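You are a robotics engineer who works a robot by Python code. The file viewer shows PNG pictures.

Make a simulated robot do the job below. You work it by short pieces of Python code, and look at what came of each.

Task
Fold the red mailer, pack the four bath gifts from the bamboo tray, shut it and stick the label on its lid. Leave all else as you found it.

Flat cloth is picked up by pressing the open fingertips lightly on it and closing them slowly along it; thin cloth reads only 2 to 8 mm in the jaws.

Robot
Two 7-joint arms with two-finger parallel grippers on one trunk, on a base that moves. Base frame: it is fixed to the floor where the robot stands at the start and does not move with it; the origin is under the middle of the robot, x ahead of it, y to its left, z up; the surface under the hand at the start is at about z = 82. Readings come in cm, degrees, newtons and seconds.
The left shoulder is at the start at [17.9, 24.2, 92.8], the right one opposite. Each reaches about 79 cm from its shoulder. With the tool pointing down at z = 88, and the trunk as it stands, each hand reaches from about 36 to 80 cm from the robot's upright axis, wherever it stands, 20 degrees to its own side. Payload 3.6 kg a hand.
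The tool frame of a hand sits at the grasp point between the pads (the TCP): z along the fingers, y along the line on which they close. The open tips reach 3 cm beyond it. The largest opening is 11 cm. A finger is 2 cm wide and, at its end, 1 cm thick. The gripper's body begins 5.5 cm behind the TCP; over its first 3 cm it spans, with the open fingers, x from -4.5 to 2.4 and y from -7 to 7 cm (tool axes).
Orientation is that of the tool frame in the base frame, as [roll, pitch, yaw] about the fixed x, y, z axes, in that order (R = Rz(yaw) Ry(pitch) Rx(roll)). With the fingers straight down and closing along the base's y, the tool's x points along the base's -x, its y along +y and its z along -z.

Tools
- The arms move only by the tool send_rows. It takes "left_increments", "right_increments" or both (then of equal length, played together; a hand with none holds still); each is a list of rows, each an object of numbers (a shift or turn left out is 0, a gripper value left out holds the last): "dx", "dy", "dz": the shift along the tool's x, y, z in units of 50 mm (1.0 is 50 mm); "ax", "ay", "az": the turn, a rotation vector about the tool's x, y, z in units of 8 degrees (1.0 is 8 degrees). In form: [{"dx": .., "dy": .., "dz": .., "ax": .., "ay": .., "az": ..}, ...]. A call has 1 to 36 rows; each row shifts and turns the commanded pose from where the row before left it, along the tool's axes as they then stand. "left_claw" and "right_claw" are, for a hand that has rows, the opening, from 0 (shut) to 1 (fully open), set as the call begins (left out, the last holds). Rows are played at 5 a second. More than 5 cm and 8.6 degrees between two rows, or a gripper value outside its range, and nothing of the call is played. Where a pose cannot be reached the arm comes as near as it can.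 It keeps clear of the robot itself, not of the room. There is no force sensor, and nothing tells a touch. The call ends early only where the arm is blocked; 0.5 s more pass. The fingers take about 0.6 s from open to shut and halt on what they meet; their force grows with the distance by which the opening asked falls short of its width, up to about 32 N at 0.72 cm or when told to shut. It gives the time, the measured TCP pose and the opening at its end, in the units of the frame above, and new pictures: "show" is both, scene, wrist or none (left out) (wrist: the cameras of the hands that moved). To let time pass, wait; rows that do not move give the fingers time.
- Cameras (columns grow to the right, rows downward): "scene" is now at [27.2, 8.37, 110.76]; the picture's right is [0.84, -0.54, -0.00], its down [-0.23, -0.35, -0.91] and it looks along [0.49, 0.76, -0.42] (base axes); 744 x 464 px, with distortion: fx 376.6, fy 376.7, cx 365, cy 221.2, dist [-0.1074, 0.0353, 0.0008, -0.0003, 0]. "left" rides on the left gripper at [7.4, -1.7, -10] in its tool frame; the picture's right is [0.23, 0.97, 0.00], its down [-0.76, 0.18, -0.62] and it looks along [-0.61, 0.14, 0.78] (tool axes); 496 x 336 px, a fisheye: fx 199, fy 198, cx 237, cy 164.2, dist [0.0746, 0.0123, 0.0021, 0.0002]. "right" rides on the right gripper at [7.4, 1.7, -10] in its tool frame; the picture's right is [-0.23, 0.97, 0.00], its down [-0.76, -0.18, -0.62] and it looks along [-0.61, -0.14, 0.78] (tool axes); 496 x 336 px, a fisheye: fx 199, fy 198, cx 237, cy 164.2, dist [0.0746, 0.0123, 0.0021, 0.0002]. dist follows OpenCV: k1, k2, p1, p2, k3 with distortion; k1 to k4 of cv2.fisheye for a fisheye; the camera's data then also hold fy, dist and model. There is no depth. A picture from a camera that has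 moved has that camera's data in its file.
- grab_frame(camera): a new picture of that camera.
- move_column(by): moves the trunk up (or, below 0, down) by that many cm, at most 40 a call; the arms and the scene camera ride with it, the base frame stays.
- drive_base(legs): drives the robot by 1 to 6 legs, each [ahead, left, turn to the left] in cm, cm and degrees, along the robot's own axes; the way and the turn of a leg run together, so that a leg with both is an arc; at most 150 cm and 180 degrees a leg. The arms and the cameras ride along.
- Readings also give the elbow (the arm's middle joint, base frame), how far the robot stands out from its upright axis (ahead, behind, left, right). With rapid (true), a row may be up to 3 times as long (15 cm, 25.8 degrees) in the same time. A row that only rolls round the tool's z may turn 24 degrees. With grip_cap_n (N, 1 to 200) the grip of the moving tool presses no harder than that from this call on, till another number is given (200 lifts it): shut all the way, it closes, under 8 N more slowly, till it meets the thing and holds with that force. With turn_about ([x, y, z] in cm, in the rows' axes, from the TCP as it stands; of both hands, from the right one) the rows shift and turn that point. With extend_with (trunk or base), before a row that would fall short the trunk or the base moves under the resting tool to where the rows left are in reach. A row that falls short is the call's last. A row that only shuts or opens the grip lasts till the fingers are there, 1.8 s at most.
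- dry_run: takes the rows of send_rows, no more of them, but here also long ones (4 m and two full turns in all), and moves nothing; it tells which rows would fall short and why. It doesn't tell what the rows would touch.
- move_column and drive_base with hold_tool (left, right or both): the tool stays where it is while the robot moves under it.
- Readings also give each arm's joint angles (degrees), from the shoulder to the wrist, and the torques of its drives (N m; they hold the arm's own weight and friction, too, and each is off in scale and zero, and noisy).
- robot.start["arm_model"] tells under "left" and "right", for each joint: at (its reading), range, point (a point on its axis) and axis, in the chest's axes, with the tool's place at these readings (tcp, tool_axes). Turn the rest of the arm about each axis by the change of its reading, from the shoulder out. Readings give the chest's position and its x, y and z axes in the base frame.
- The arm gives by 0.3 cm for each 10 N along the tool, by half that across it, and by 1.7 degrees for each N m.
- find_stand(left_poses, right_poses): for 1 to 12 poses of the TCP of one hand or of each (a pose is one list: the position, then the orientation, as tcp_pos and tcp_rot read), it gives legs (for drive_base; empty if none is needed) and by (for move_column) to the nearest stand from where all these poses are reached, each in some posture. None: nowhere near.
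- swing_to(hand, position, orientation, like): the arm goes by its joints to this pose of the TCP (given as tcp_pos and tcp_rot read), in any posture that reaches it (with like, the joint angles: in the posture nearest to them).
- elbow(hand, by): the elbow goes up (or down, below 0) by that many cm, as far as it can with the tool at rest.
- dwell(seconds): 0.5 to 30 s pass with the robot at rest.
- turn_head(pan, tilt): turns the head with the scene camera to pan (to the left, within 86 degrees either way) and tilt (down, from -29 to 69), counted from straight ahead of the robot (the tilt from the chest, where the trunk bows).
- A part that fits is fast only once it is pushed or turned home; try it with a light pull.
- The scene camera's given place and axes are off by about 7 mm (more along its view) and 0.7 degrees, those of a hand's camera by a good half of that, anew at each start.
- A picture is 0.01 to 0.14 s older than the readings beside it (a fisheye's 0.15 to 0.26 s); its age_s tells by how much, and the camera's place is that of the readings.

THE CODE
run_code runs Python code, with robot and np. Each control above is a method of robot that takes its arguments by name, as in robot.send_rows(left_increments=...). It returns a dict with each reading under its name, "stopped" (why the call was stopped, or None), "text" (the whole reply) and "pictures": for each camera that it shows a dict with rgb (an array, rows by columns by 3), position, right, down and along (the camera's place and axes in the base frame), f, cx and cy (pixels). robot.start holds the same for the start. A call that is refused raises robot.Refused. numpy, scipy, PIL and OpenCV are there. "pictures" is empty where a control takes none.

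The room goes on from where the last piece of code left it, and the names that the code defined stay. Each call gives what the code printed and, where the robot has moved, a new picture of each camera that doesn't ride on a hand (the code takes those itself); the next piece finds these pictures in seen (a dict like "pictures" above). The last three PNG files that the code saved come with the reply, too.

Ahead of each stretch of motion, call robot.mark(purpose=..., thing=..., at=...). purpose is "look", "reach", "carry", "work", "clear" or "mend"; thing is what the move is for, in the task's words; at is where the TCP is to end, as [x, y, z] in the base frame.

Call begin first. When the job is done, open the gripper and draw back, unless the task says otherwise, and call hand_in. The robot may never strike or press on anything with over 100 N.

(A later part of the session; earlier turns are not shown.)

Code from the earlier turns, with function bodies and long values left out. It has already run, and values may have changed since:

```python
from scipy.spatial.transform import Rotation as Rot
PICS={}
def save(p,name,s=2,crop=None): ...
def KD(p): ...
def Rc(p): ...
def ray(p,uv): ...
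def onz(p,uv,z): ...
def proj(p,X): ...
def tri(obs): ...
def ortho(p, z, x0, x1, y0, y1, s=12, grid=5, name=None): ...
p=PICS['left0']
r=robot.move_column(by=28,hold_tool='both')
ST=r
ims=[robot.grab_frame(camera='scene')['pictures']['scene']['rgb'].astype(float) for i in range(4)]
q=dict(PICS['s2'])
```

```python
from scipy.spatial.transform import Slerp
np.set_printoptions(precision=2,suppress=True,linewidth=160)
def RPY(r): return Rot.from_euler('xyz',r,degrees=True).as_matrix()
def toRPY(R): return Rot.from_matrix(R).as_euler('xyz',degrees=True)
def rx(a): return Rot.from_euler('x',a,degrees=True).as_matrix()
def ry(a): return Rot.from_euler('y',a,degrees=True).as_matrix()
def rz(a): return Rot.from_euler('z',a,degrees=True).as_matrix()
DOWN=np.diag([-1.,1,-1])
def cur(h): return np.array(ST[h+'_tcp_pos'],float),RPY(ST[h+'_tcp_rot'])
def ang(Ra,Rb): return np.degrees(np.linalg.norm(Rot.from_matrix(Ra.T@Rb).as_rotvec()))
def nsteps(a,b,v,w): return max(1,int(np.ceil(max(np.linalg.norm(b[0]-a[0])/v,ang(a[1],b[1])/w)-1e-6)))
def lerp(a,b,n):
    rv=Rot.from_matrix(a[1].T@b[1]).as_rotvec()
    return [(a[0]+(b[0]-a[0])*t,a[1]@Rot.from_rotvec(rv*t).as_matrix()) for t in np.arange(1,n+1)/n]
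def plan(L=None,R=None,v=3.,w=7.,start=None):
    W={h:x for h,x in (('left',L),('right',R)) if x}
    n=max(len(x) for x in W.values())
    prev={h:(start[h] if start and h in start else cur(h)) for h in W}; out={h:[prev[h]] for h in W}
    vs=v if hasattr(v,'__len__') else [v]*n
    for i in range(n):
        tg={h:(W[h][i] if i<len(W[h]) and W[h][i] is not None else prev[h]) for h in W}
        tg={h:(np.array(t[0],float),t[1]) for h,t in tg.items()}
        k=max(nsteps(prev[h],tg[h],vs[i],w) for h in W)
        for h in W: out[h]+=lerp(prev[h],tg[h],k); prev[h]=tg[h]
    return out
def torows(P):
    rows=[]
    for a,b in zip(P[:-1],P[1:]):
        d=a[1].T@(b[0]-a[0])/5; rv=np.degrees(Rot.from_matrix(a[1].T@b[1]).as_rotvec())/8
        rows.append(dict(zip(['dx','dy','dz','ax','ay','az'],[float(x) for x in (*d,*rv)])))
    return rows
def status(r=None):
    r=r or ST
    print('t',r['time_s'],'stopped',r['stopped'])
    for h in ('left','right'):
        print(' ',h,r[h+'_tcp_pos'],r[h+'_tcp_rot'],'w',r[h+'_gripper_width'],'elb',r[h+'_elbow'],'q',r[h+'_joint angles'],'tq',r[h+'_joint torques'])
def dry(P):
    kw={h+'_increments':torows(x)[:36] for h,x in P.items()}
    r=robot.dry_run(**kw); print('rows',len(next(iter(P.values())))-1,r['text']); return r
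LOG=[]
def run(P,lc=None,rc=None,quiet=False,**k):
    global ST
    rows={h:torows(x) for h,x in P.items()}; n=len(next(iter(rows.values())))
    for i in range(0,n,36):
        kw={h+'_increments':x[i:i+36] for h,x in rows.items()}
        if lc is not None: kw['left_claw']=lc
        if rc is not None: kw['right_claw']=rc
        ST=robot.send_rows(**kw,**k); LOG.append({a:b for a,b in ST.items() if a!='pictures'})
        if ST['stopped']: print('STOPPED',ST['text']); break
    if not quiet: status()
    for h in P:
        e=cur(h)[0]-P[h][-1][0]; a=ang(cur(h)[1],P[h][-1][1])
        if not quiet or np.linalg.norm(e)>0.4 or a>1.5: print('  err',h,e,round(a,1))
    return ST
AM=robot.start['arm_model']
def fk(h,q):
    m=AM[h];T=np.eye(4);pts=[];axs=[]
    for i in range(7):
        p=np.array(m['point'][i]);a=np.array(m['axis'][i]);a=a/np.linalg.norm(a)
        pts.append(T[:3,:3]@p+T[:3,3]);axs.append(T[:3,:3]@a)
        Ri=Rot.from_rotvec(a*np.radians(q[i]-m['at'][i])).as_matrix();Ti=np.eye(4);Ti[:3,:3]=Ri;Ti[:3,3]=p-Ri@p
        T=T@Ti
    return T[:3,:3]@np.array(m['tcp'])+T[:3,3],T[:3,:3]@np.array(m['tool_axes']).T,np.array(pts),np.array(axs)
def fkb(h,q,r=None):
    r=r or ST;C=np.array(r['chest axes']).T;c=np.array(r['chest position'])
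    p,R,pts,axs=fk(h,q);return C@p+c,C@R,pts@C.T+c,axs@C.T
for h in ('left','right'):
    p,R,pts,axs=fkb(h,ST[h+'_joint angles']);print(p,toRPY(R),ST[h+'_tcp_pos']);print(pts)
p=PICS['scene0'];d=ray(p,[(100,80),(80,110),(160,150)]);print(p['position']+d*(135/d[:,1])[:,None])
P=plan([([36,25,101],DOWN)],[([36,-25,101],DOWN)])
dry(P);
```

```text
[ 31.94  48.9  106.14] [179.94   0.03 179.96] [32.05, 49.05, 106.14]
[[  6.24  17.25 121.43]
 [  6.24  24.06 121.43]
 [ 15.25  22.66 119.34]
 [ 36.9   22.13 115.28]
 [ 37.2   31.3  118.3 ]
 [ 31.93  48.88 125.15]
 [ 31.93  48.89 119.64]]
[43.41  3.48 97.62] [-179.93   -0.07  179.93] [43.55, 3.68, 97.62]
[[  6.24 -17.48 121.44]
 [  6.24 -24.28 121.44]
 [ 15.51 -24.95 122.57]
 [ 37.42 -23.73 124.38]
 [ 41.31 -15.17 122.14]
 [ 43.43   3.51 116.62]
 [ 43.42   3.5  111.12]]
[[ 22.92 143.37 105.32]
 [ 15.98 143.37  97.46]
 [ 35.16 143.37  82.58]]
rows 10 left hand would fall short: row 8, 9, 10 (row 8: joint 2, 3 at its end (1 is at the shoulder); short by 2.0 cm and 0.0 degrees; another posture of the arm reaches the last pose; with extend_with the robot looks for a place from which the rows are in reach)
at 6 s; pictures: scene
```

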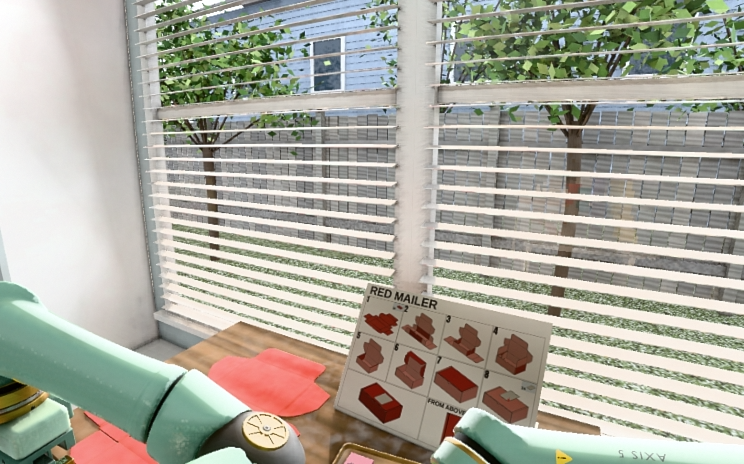

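```python
from scipy.optimize import least_squares
def ik(h,p,R,q0,r=None,wm=0.02):
    rng=np.array(AM[h]['range']);mid=rng.mean(1);hw=(rng[:,1]-rng[:,0])/2
    def f(q):
        a,B,_,_=fkb(h,q,r)
        return np.r_[a-p,np.degrees(Rot.from_matrix(B@R.T).as_rotvec())*.3,wm*((q-mid)/hw)**3*3]
    s=least_squares(f,np.clip(q0,rng[:,0]+.1,rng[:,1]-.1),bounds=(rng[:,0],rng[:,1]),max_nfev=60)
    return s.x,np.linalg.norm(s.fun[:6])
rs=np.random.RandomState(0)
for h,y in (('left',25),('right',-25)):
    sol=[]
    for i in range(14):
        rng=np.array(AM[h]['range']);q0=rs.uniform(rng[:,0],rng[:,1])*.8
        q,e=ik(h,np.array([36,y,101.]),DOWN,q0)
        if e<.1 and not any(np.abs(q-s).max()<15 for s in sol):
            sol.append(q);print(h,q.round(),fkb(h,q)[2][3])
```

```text
left [  78.   62.  -71.  132.  125. -120.  109.] [ 22.53  50.41 116.72]
left [ 107.   63. -105.  132. -121.   99. -142.] [ 22.87  50.52 123.74]
left [ -36.  135.   30.  132.  -95.   63. -131.] [ 23.63  45.26 136.57]
right [  92.   63.  -87.  132.  122. -110.  104.] [ 22.86 -50.8  120.05]
right [ 107.   62. -105.  132. -121.   99. -141.] [ 23.05 -50.61 123.79]
at 6 s; pictures: none, as the robot has not moved
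```

```python
def sweep(h,q,poses,r=None):
    out=[]
    for p,R in poses:
        q,e=ik(h,np.array(p,float),R,q,r,wm=.05); out.append((q,e))
        if e>.3: break
    return out
for name,q0 in (('A',[107,63,-105,132,-121,99,-142]),('B',[78,62,-71,132,125,-120,109])):
    for pos in ([48,14,90],[42,0,88]):
        q,e=ik('left',np.array(pos,float),DOWN,np.array(q0,float),wm=.05);print(name,pos,q.round(),round(e,2),'elbow',fkb('left',q)[2][3])
        for nm,fn in (('yaw',rz),('tiltx',rx),('tilty',ry)):
            for s in (1,-1):
                A=np.arange(15,181 if nm=='yaw' else 91,15)*s
                o=sweep('left',q,[(pos,fn(a)@DOWN) for a in A])
                k=len([x for x in o if x[1]<=.3])
                print('   ',nm,A[k-1] if k else 0,o[k-1][0].round() if k else '')
```

```text
A [48, 14, 90] [  96.   30. -112.   95. -116.   80. -137.] 0.0 elbow [ 34.63  37.23 119.93]
    yaw 180 [  92.   31. -106.   95. -121.   85.   41.]
    yaw -30 [ 100.   28. -118.   95. -110.   75. -165.]
    tiltx 60 [  96.  -11. -140.   63. -132.  129. -155.]
    tiltx -45 [  64.   48.  -76.   93.  -90.   62. -169.]
    tilty 15 [  94.   25. -109.   81. -105.   93. -155.]
    tilty -30 [  98.   33. -121.  116. -158.   76. -100.]
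A [42, 0, 88] [  93.    9. -112.   93. -119.   81. -117.] 0.0 elbow [ 37.3   26.35 118.01]
    yaw 180 [  91.   10. -109.   93. -122.   83.   62.]
    yaw -60 [ 102.    5. -123.   93. -105.   67. -172.]
    tiltx 45 [  90.  -22. -127.   57. -131.  128. -147.]
    tiltx -60 [  53.   36.  -76.   98.  -90.   41. -158.]
    tilty 30 [  85.    3. -105.   64. -100.  103. -155.]
    tilty -45 [ 108.  -13. -141.  112. -164.   85.  -56.]
B [48, 14, 90] [  78.   32.  -86.   95.  105. -103.   95.] 0.0 elbow [ 32.64  38.3  112.36]
    yaw 90 [ 109.   23. -131.   95.  117.  -62.  172.]
    yaw -180 [  76.   32.  -84.   95.  105. -104.  -84.]
    tiltx 75 [  86.  -17. -143.   49.  152. -155.  131.]
    tiltx -90 [  27.   14.   -4.   68.  141. -112.   35.]
    tilty 45 [  77.    7.  -85.   36.  164. -154.   97.]
    tilty -90 [  5.  21. -40. 108. -60. -50.  99.]
B [42, 0, 88] [  77.   12.  -92.   93.  102. -103.  114.] 0.0 elbow [ 35.35  27.95 110.51]
    yaw 90 [ 119.  -13. -147.   93.  137.  -38.  172.]
    yaw -180 [  75.   13.  -90.   93.  101. -105.  -66.]
    tiltx 45 [  84.  -19. -116.   57.  137. -141.  133.]
    tiltx -90 [ 18.   9. -22.  82. 127. -83.  23.]
    tilty 45 [  72.   -5.  -84.   41.  153. -139.  102.]
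    tilty -90 [ 11.   8. -63.  96. -61. -75. 110.]
at 6 s; pictures: none, as the robot has not moved
```

```python
QB=np.array([78,62,-71,132,125,-120,109.])
q,e=ik('left',np.array([38,26,101.]),DOWN,QB,wm=.05);print(q,e)
robot.mark(purpose='reach',thing='red mailer',at=[52,90,101])
ST=robot.swing_to(hand='left',position=[38,26,101],orientation=[180,0,180],like=[float(x) for x in q]);status()
ST=robot.drive_base(legs=[[8,68,-6.4]]);status();print(ST['robot x, y, heading'],ST['stands out'],ST['chest position'])
```

```text
[  95.37   63.36  -91.15  127.48  122.06 -107.25   98.34] 0.0007970830142631396
Traceback (most recent call last):
  File "code10", line 5, in <module>
    ST=robot.swing_to(hand='left',position=[38,26,101],orientation=[180,0,180],like=[float(x) for x in q]);status()
Refused: it found no way there; nothing moved
at 6 s; pictures: scene
```

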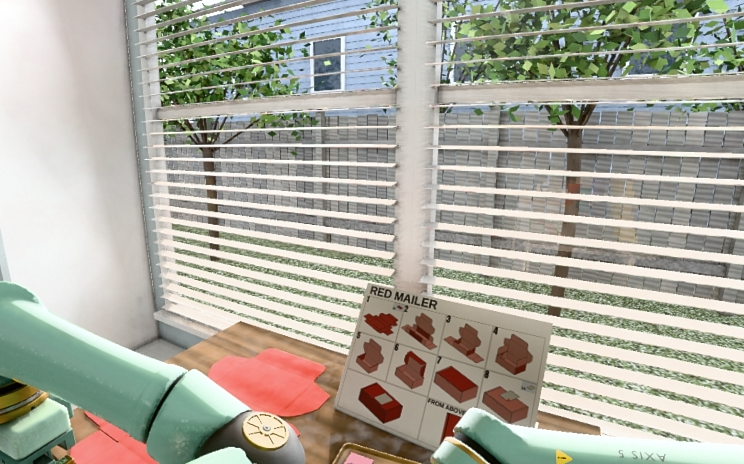

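```python
def jdev(h,qa,qb):
    pa=fkb(h,qa)[0];pb=fkb(h,qb)[0];u=pb-pa;dev=0;zm=1e9;ez=1e9;ey=0
    for t in np.linspace(0,1,21):
        p,_,pts,_=fkb(h,qa+(qb-qa)*t);s=np.clip((p-pa)@u/(u@u),0,1);dev=max(dev,np.linalg.norm(p-pa-s*u));zm=min(zm,p[2]);ez=min(ez,pts[3][2])
    return round(dev,1),round(min(pa[2],pb[2])-zm,1),round(ez,1)
QA=np.array([107,63,-105,132,-121,99,-142.])
qa=np.array(ST['left_joint angles'])
for pos in ([38,26,101],[46,26,101],[54,26,101],[46,26,110],[54,26,110],[46,26,95],[46,34,101],[46,18,101]):
    for nm,q0 in (('A',QA),('B',QB)):
        q,e=ik('left',np.array(pos,float),DOWN,q0,wm=.05);print(pos,nm,q.round(),round(e,2),jdev('left',qa,q))
```

```text
[38, 26, 101] A [ 108.   62. -106.  127. -120.   99. -146.] 0.0 (np.float64(43.6), np.float64(0.0), np.float64(115.3))
[38, 26, 101] B [  95.   63.  -91.  127.  122. -107.   98.] 0.0 (np.float64(63.3), np.float64(0.0), np.float64(115.3))
[46, 26, 101] A [ 110.   53. -109.  109. -114.   95. -154.] 0.0 (np.float64(48.1), np.float64(0.0), np.float64(115.3))
[46, 26, 101] B [  95.   54.  -90.  109.  123. -108.   89.] 0.0 (np.float64(64.5), np.float64(0.0), np.float64(115.3))
[54, 26, 101] A [ 109.   42. -111.   86. -108.   93. -166.] 0.0 (np.float64(52.0), np.float64(0.0), np.float64(115.3))
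[54, 26, 101] B [  92.   43.  -85.   86.  123. -111.   79.] 0.0 (np.float64(64.3), np.float64(0.0), np.float64(115.3))
[46, 26, 110] A [ 122.   52. -108.  107. -109.  106. -162.] 0.0 (np.float64(45.8), np.float64(0.0), np.float64(115.3))
[46, 26, 110] B [ 112.   53.  -95.  107.  139. -115.   91.] 0.0 (np.float64(63.8), np.float64(0.0), np.float64(115.3))
[54, 26, 110] A [ 122.   40. -115.   84. -102.  101. -172.] 0.0 (np.float64(50.8), np.float64(0.0), np.float64(115.3))
[54, 26, 110] B [ 107.   43.  -91.   84.  137. -118.   82.] 0.0 (np.float64(63.8), np.float64(0.0), np.float64(115.3))
[46, 26, 95] A [ 102.   52. -111.  107. -117.   87. -151.] 0.0 (np.float64(49.5), np.float64(0.0), np.float64(115.3))
[46, 26, 95] B [  83.   53.  -85.  107.  113. -104.   86.] 0.0 (np.float64(62.9), np.float64(0.0), np.float64(115.3))
[46, 34, 101] A [ 111.   63. -110.  105. -115.   97. -168.] 0.0 (np.float64(48.8), np.float64(0.0), np.float64(115.3))
[46, 34, 101] B [  91.   64.  -85.  105.  123. -110.   77.] 0.0 (np.float64(64.0), np.float64(0.0), np.float64(115.3))
[46, 18, 101] A [ 109.   41. -108.  107. -112.   93. -143.] 0.0 (np.float64(47.8), np.float64(0.0), np.float64(115.3))
[46, 18, 101] B [  97.   42.  -93.  107.  123. -106.   99.] 0.0 (np.float64(64.7), np.float64(0.0), np.float64(115.3))
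at 6 s; pictures: none, as the robot has not moved
```

```python
def fkfast(h):
    m=AM[h];Pn=np.array(m['point']);Ax=np.array(m['axis']);Ax/=np.linalg.norm(Ax,axis=1,keepdims=True);at=np.array(m['at']);tcp=np.array(m['tcp'])
    def f(Q):
        Q=np.atleast_2d(Q);p=np.tile(tcp,(len(Q),1));Z=np.tile(np.array(m['tool_axes'][2]),(len(Q),1));el=np.tile(Pn[3],(len(Q),1))
        for i in range(6,-1,-1):
            Ri=Rot.from_rotvec(np.radians(Q[:,i]-at[i])[:,None]*Ax[i]);p=Ri.apply(p-Pn[i])+Pn[i];Z=Ri.apply(Z)
            if i<3: el=Ri.apply(el-Pn[i])+Pn[i]
        C=np.array(ST['chest axes']).T;c=np.array(ST['chest position'])
        return p@C.T+c,Z@C.T,el@C.T+c
    return f
FL=fkfast('left')
def devs(F,qa,QB_):
    ts=np.linspace(0,1,13);Q=qa[None,None]+(QB_[:,None]-qa)*ts[None,:,None]
    p,Z,el=F(Q.reshape(-1,7));p=p.reshape(len(QB_),13,3);u=p[:,-1]-p[:,0]
    s=np.clip(np.einsum('ntk,nk->nt',p-p[:,:1],u)/np.sum(u*u,1)[:,None],0,1)
    dv=np.linalg.norm(p-p[:,:1]-s[...,None]*u[:,None],axis=2).max(1)
    sink=np.minimum(p[:,0,2],p[:,-1,2])-p[:,:,2].min(1)
    return dv,sink,p[:,-1],Z.reshape(-1,13,3)[:,-1],el.reshape(-1,13,3)[:,-1]
N=60000
Q=rs.uniform([0,0,-70,60,30,-110,-20],[80,45,10,135,150,-20,140],(N,7))
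p,Z,el=FL(Q);ok=(p[:,0]>35)&(p[:,0]<60)&(p[:,1]>15)&(p[:,1]<40)&(p[:,2]>95)&(p[:,2]<125);Q=Q[ok];print(len(Q))
dv,sink,p,Z,el=devs(FL,qa,Q)
for i in np.argsort(dv)[:12]: print(Q[i].round(),dv[i].round(1),sink[i].round(1),p[i],Z[i],el[i])
```

```text
3347
[  4.   1.  10. 117. 149. -22.  83.] 19.1 0.0 [ 49.25  27.96 111.16] [ 0.78 -0.08  0.62] [ 7.39 24.94 90.13]
[  0.   8.  10. 110. 149. -22.  90.] 19.9 0.0 [ 50.59  30.31 103.7 ] [ 0.88 -0.13  0.45] [ 5.52 29.13 90.51]
[  3.   2.   7. 123. 119. -29. -12.] 20.8 0.0 [ 47.71  22.15 112.58] [ 0.76 -0.33  0.57] [ 7.   25.62 90.14]
[  6.   2.   9. 105.  62. -20.  88.] 21.0 0.0 [55.93 27.75 96.11] [ 0.99 -0.11  0.07] [ 8.8  25.63 90.24]
[  6.   1.   8. 109.  54. -20.  25.] 21.3 0.0 [55.45 27.28 98.91] [ 0.99 -0.09  0.12] [ 8.72 24.95 90.2 ]
[  0.   2.   0. 126. 148. -33.  56.] 21.4 0.0 [ 43.15  18.28 115.76] [ 0.59 -0.34  0.73] [ 5.52 25.37 90.13]
[  2.   8.   9. 113. 125. -35.  21.] 21.9 0.0 [ 49.64  23.81 104.74] [ 0.81 -0.42  0.41] [ 6.19 28.88 90.47]
[  0.   4.   1. 103. 132. -32.  41.] 22.0 0.0 [50.71 18.55 96.32] [ 0.86 -0.41  0.32] [ 5.49 26.21 90.18]
[ 11.   0.   3. 108. 136. -31.  48.] 22.4 0.0 [ 52.91  19.82 109.88] [ 0.74 -0.32  0.59] [11.12 24.46 90.48]
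[  9.   8.  10. 115. 130. -28.  66.] 22.4 0.0 [ 51.18  26.56 112.8 ] [ 0.76 -0.29  0.58] [10.19 28.62 90.68]
[  6.   0.   1. 126. 137. -35.  91.] 22.5 0.0 [ 43.99  16.86 118.48] [ 0.53 -0.4   0.75] [ 8.61 24.26 90.18]
[ 13.   1.   6. 127. 131. -30.  -0.] 22.7 0.0 [ 45.14  21.37 123.34] [ 0.53 -0.32  0.79] [12.34 24.97 90.71]
at 6 s; pictures: none, as the robot has not moved
```

```python
robot.mark(purpose='reach',thing='red mailer',at=[40,26,101])
done=False
for pos,R in (([40,26,101],rz(45)@DOWN),([40,26,101],rz(90)@DOWN),([44,26,101],ry(-30)@rz(90)@DOWN),([46,26,101],ry(-45)@rz(90)@DOWN)):
    q,e=ik('left',np.array(pos,float),R,QA,wm=.05);print(pos,toRPY(R),q.round(),e,jdev('left',qa,q))
    try:
        ST=robot.swing_to(hand='left',position=pos,orientation=[float(x) for x in toRPY(R)],like=[float(x) for x in q]);status();done=True;break
    except robot.Refused as ex: print('refused',ex)
```

```text
[40, 26, 101] [-180.    0. -135.] [ 103.   61. -101.  123. -121.  102. -105.] 0.0007634366088729784 (np.float64(44.0), np.float64(0.0), np.float64(115.3))
t 12.4 stopped None
  left [39.98, 25.95, 101.01] [179.9, -0.1, -135.1] w 11.0 elb [24.16, 50.17, 122.52] q [101.4, 60.9, -98.3, 123.3, -122.6, 102.7, -104.8] tq [8.29, -0.26, 10.0, -0.82, 0.1, -0.03, 0.16]
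  right [43.43, 3.61, 97.74] [-180.0, -0.1, -180.0] w 11.0 elb [37.38, -23.7, 124.36] q [103.9, 4.1, -107.0, 89.7, -108.3, 87.6, -122.1] tq [14.1, 1.73, 6.46, -1.76, -0.08, -0.02, 0.12]
at 12 s; pictures: scene
```

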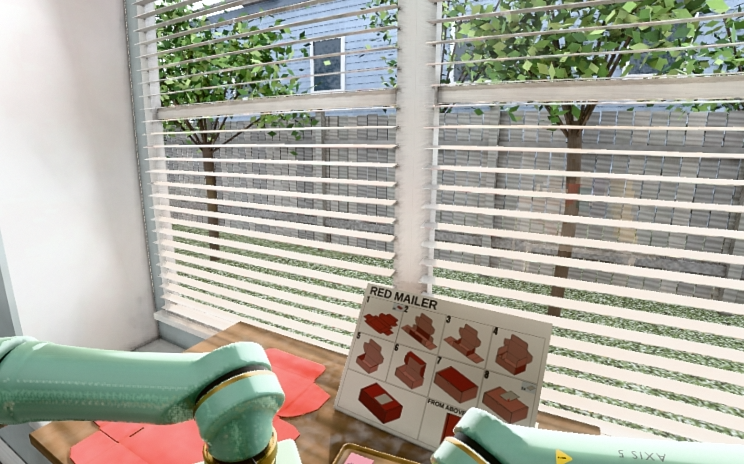

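```python
robot.mark(purpose='reach',thing='red mailer',at=[40,-26,101])
P=plan(None,[([40,-26,101],rz(-45)@DOWN)],v=4)
run(P)
ST=robot.turn_head(pan=0,tilt=50)
def shot(c='scene',n=3):
    ps=[robot.grab_frame(camera=c)['pictures'][c] for i in range(n)]
    q=dict(ps[-1]);q['rgb']=np.mean([x['rgb'].astype(float) for x in ps],0).round().astype(np.uint8);return q
PICS['s3']=shot();PICS['r3']=shot('right');PICS['l3']=shot('left')
save(PICS['s3'],'a',2);save(PICS['r3'],'b',2);save(PICS['l3'],'c',2)
```

```text
t 14.5 stopped None
  left [40.0, 26.0, 100.99] [179.9, -0.1, -135.1] w 11.0 elb [24.16, 50.17, 122.52] q [101.4, 60.9, -98.3, 123.3, -122.5, 102.7, -104.8] tq [8.11, -1.07, 9.63, -1.16, 0.06, -0.08, 0.11]
  right [40.16, -25.94, 101.05] [179.8, -0.1, 134.9] w 11.0 elb [24.27, -49.3, 126.36] q [115.1, 58.9, -114.4, 123.1, -114.5, 92.6, -100.6] tq [10.75, -1.38, 5.77, -1.29, -0.15, 0.07, 0.1]
  err right [0.16 0.06 0.05] 0.2
at 16 s; pictures: scene, a.png, b.png, c.png
```

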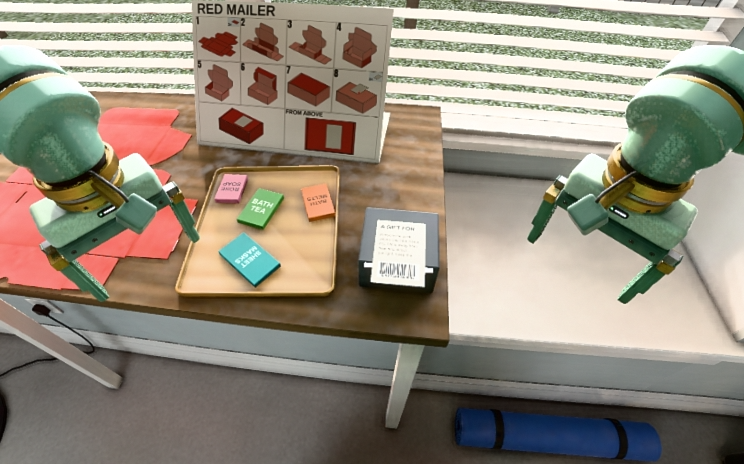

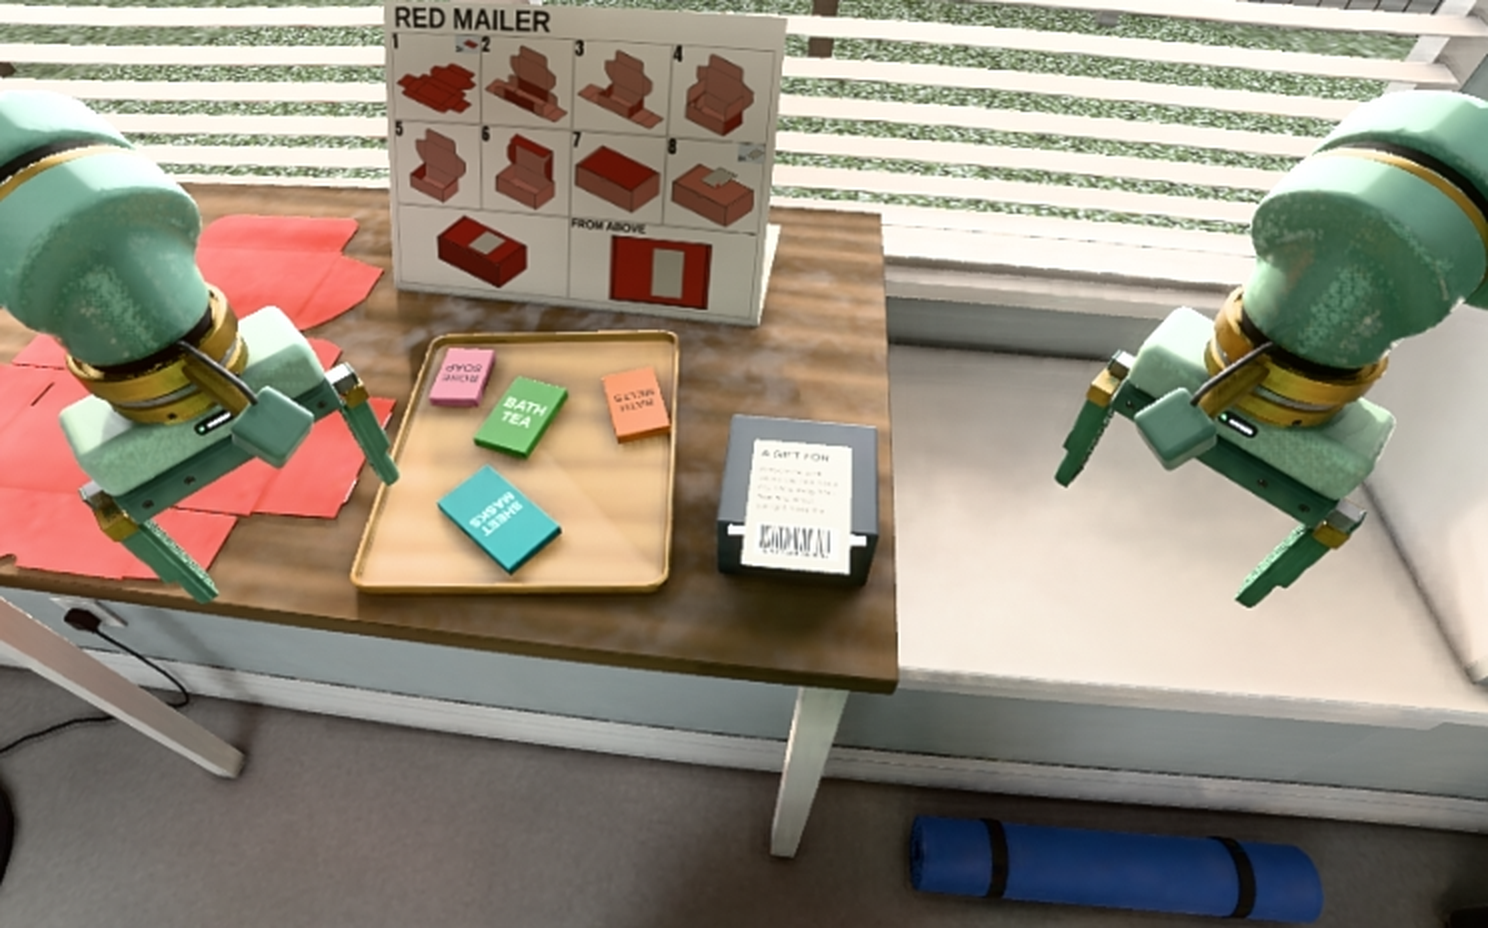

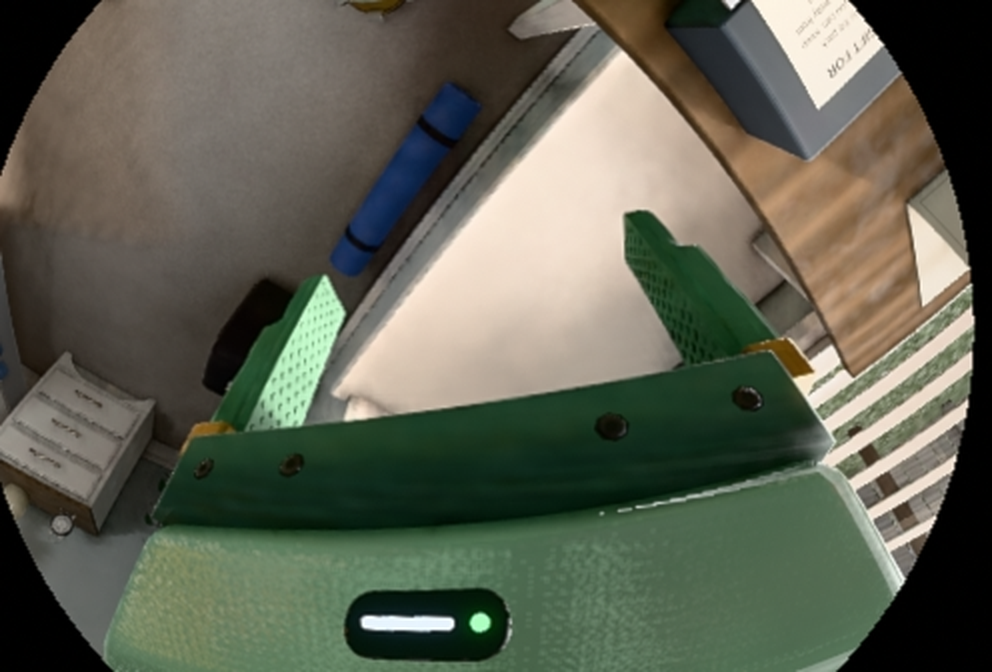

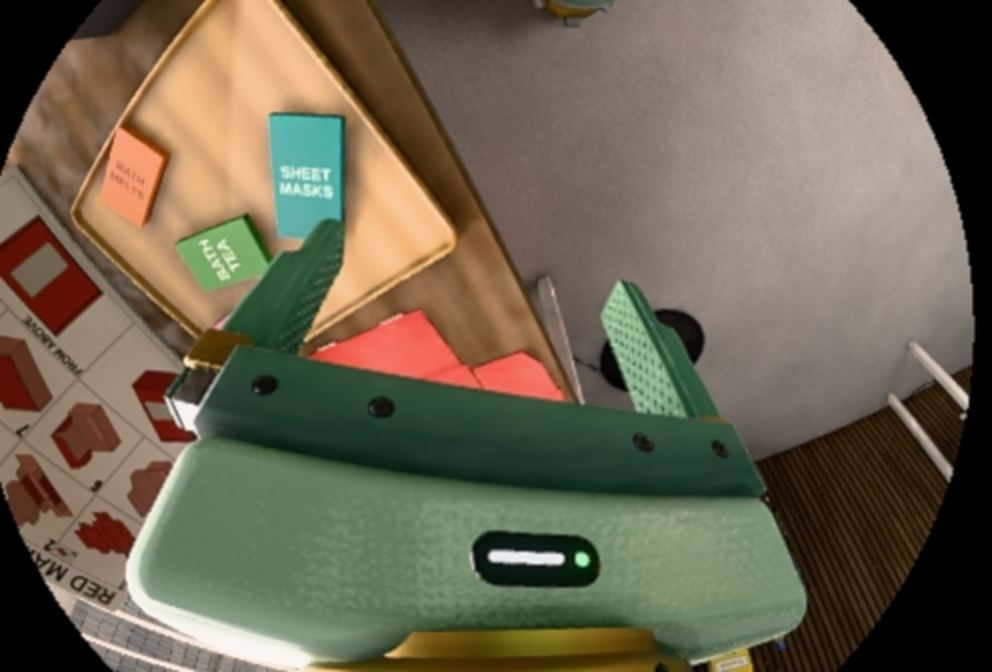

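```python
save(PICS['s3'],'b',7,(190,0,400,170))
robot.mark(purpose='reach',thing='red mailer',at=[54,89,101])
ST=robot.drive_base(legs=[[8,68,-6.4]]);status();print(ST['robot x, y, heading'],ST['stands out'],ST['chest position'])
PICS['s4']=shot();PICS['r4']=shot('right');PICS['l4']=shot('left')
save(PICS['s4'],'a',2)
```

```text
t 20.0 stopped None
  left [54.32, 88.71, 101.08] [179.9, -0.1, -141.3] w 11.0 elb [41.14, 114.5, 122.3] q [101.4, 60.9, -98.3, 123.3, -122.6, 102.7, -104.8] tq [8.02, -0.87, 9.81, -1.17, -0.05, 0.01, 0.16]
  right [48.85, 37.04, 100.98] [180.0, -0.1, 128.6] w 11.0 elb [30.43, 15.56, 126.23] q [115.1, 58.9, -114.5, 123.1, -114.6, 92.6, -100.6] tq [10.27, -0.83, 6.19, -1.29, 0.0, -0.1, 0.08]
[11.81, 67.29, -6.1] [45.9, 28.9, 56.6, 56.7] [16.11, 66.85, 121.73]
at 20 s; pictures: scene, b.png, a.png
```

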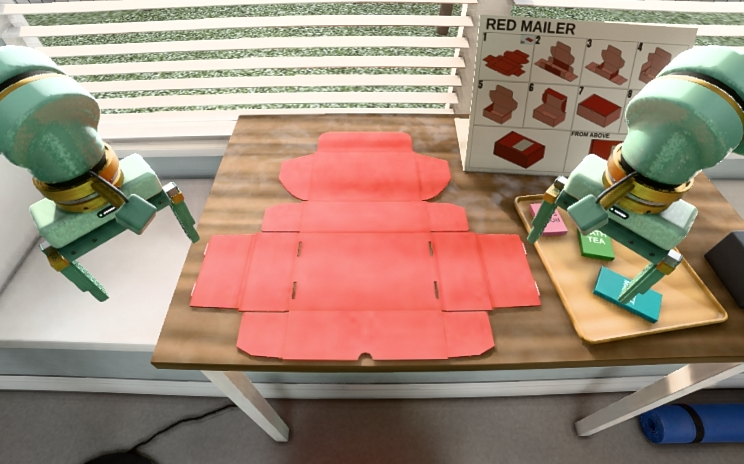

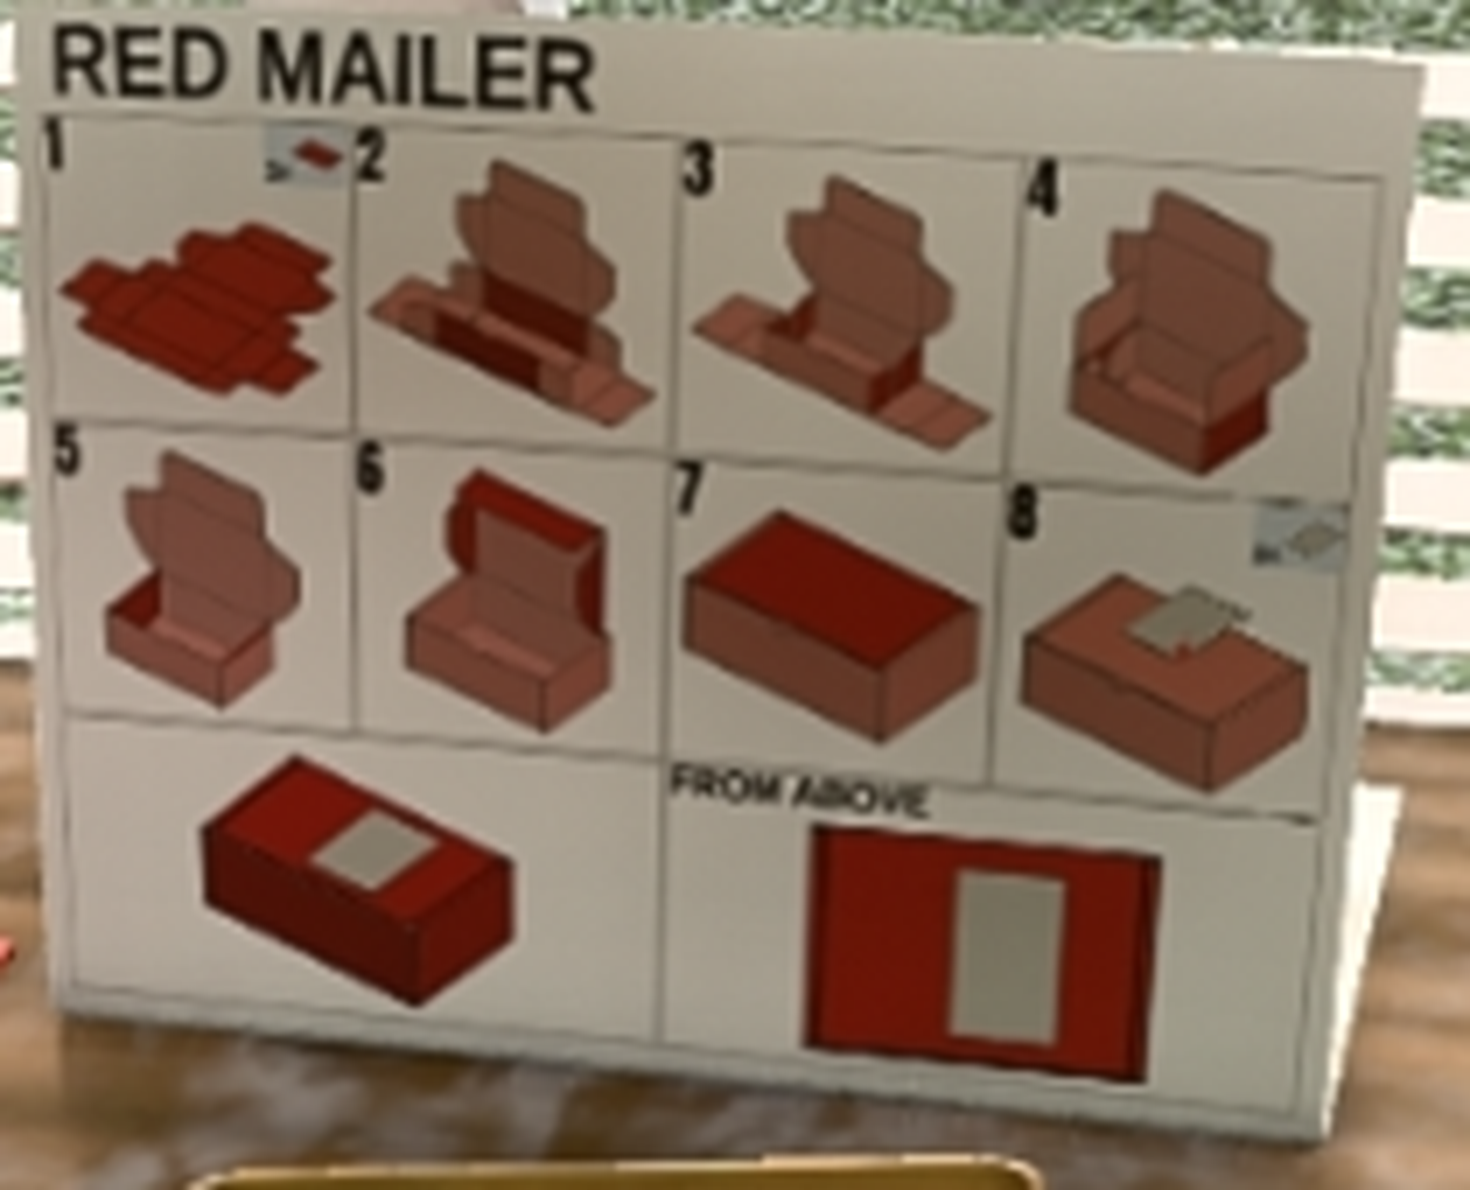

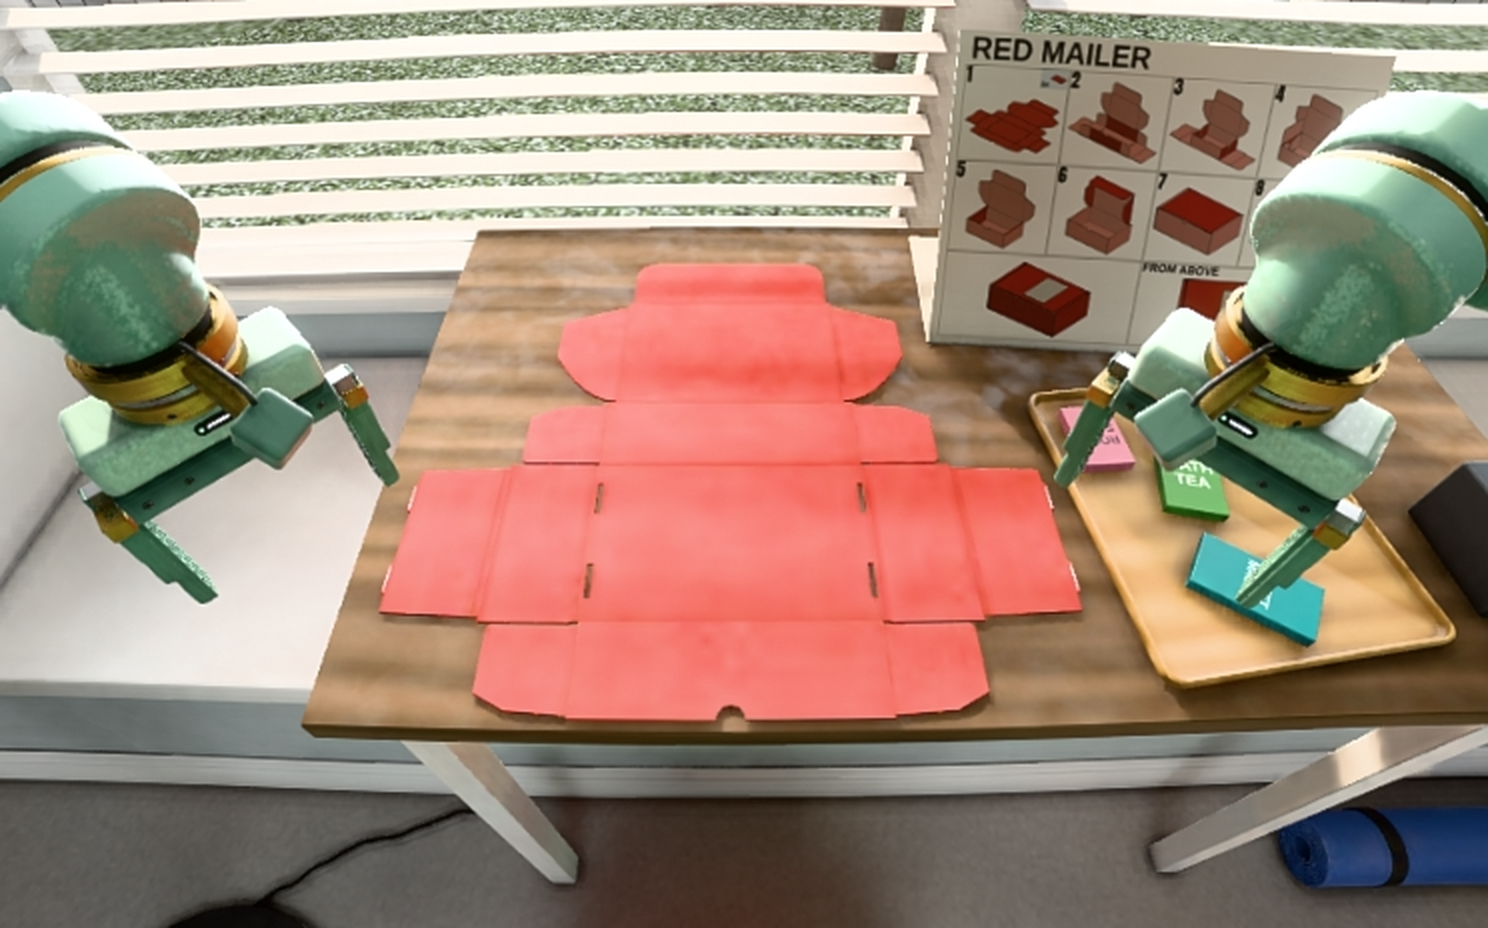

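```python
save(PICS['s4'],'a',4,(180,120,560,380));save(PICS['r4'],'b',3);save(PICS['l4'],'c',3)
```

```text
at 20 s; pictures: a.png, b.png, c.png
```

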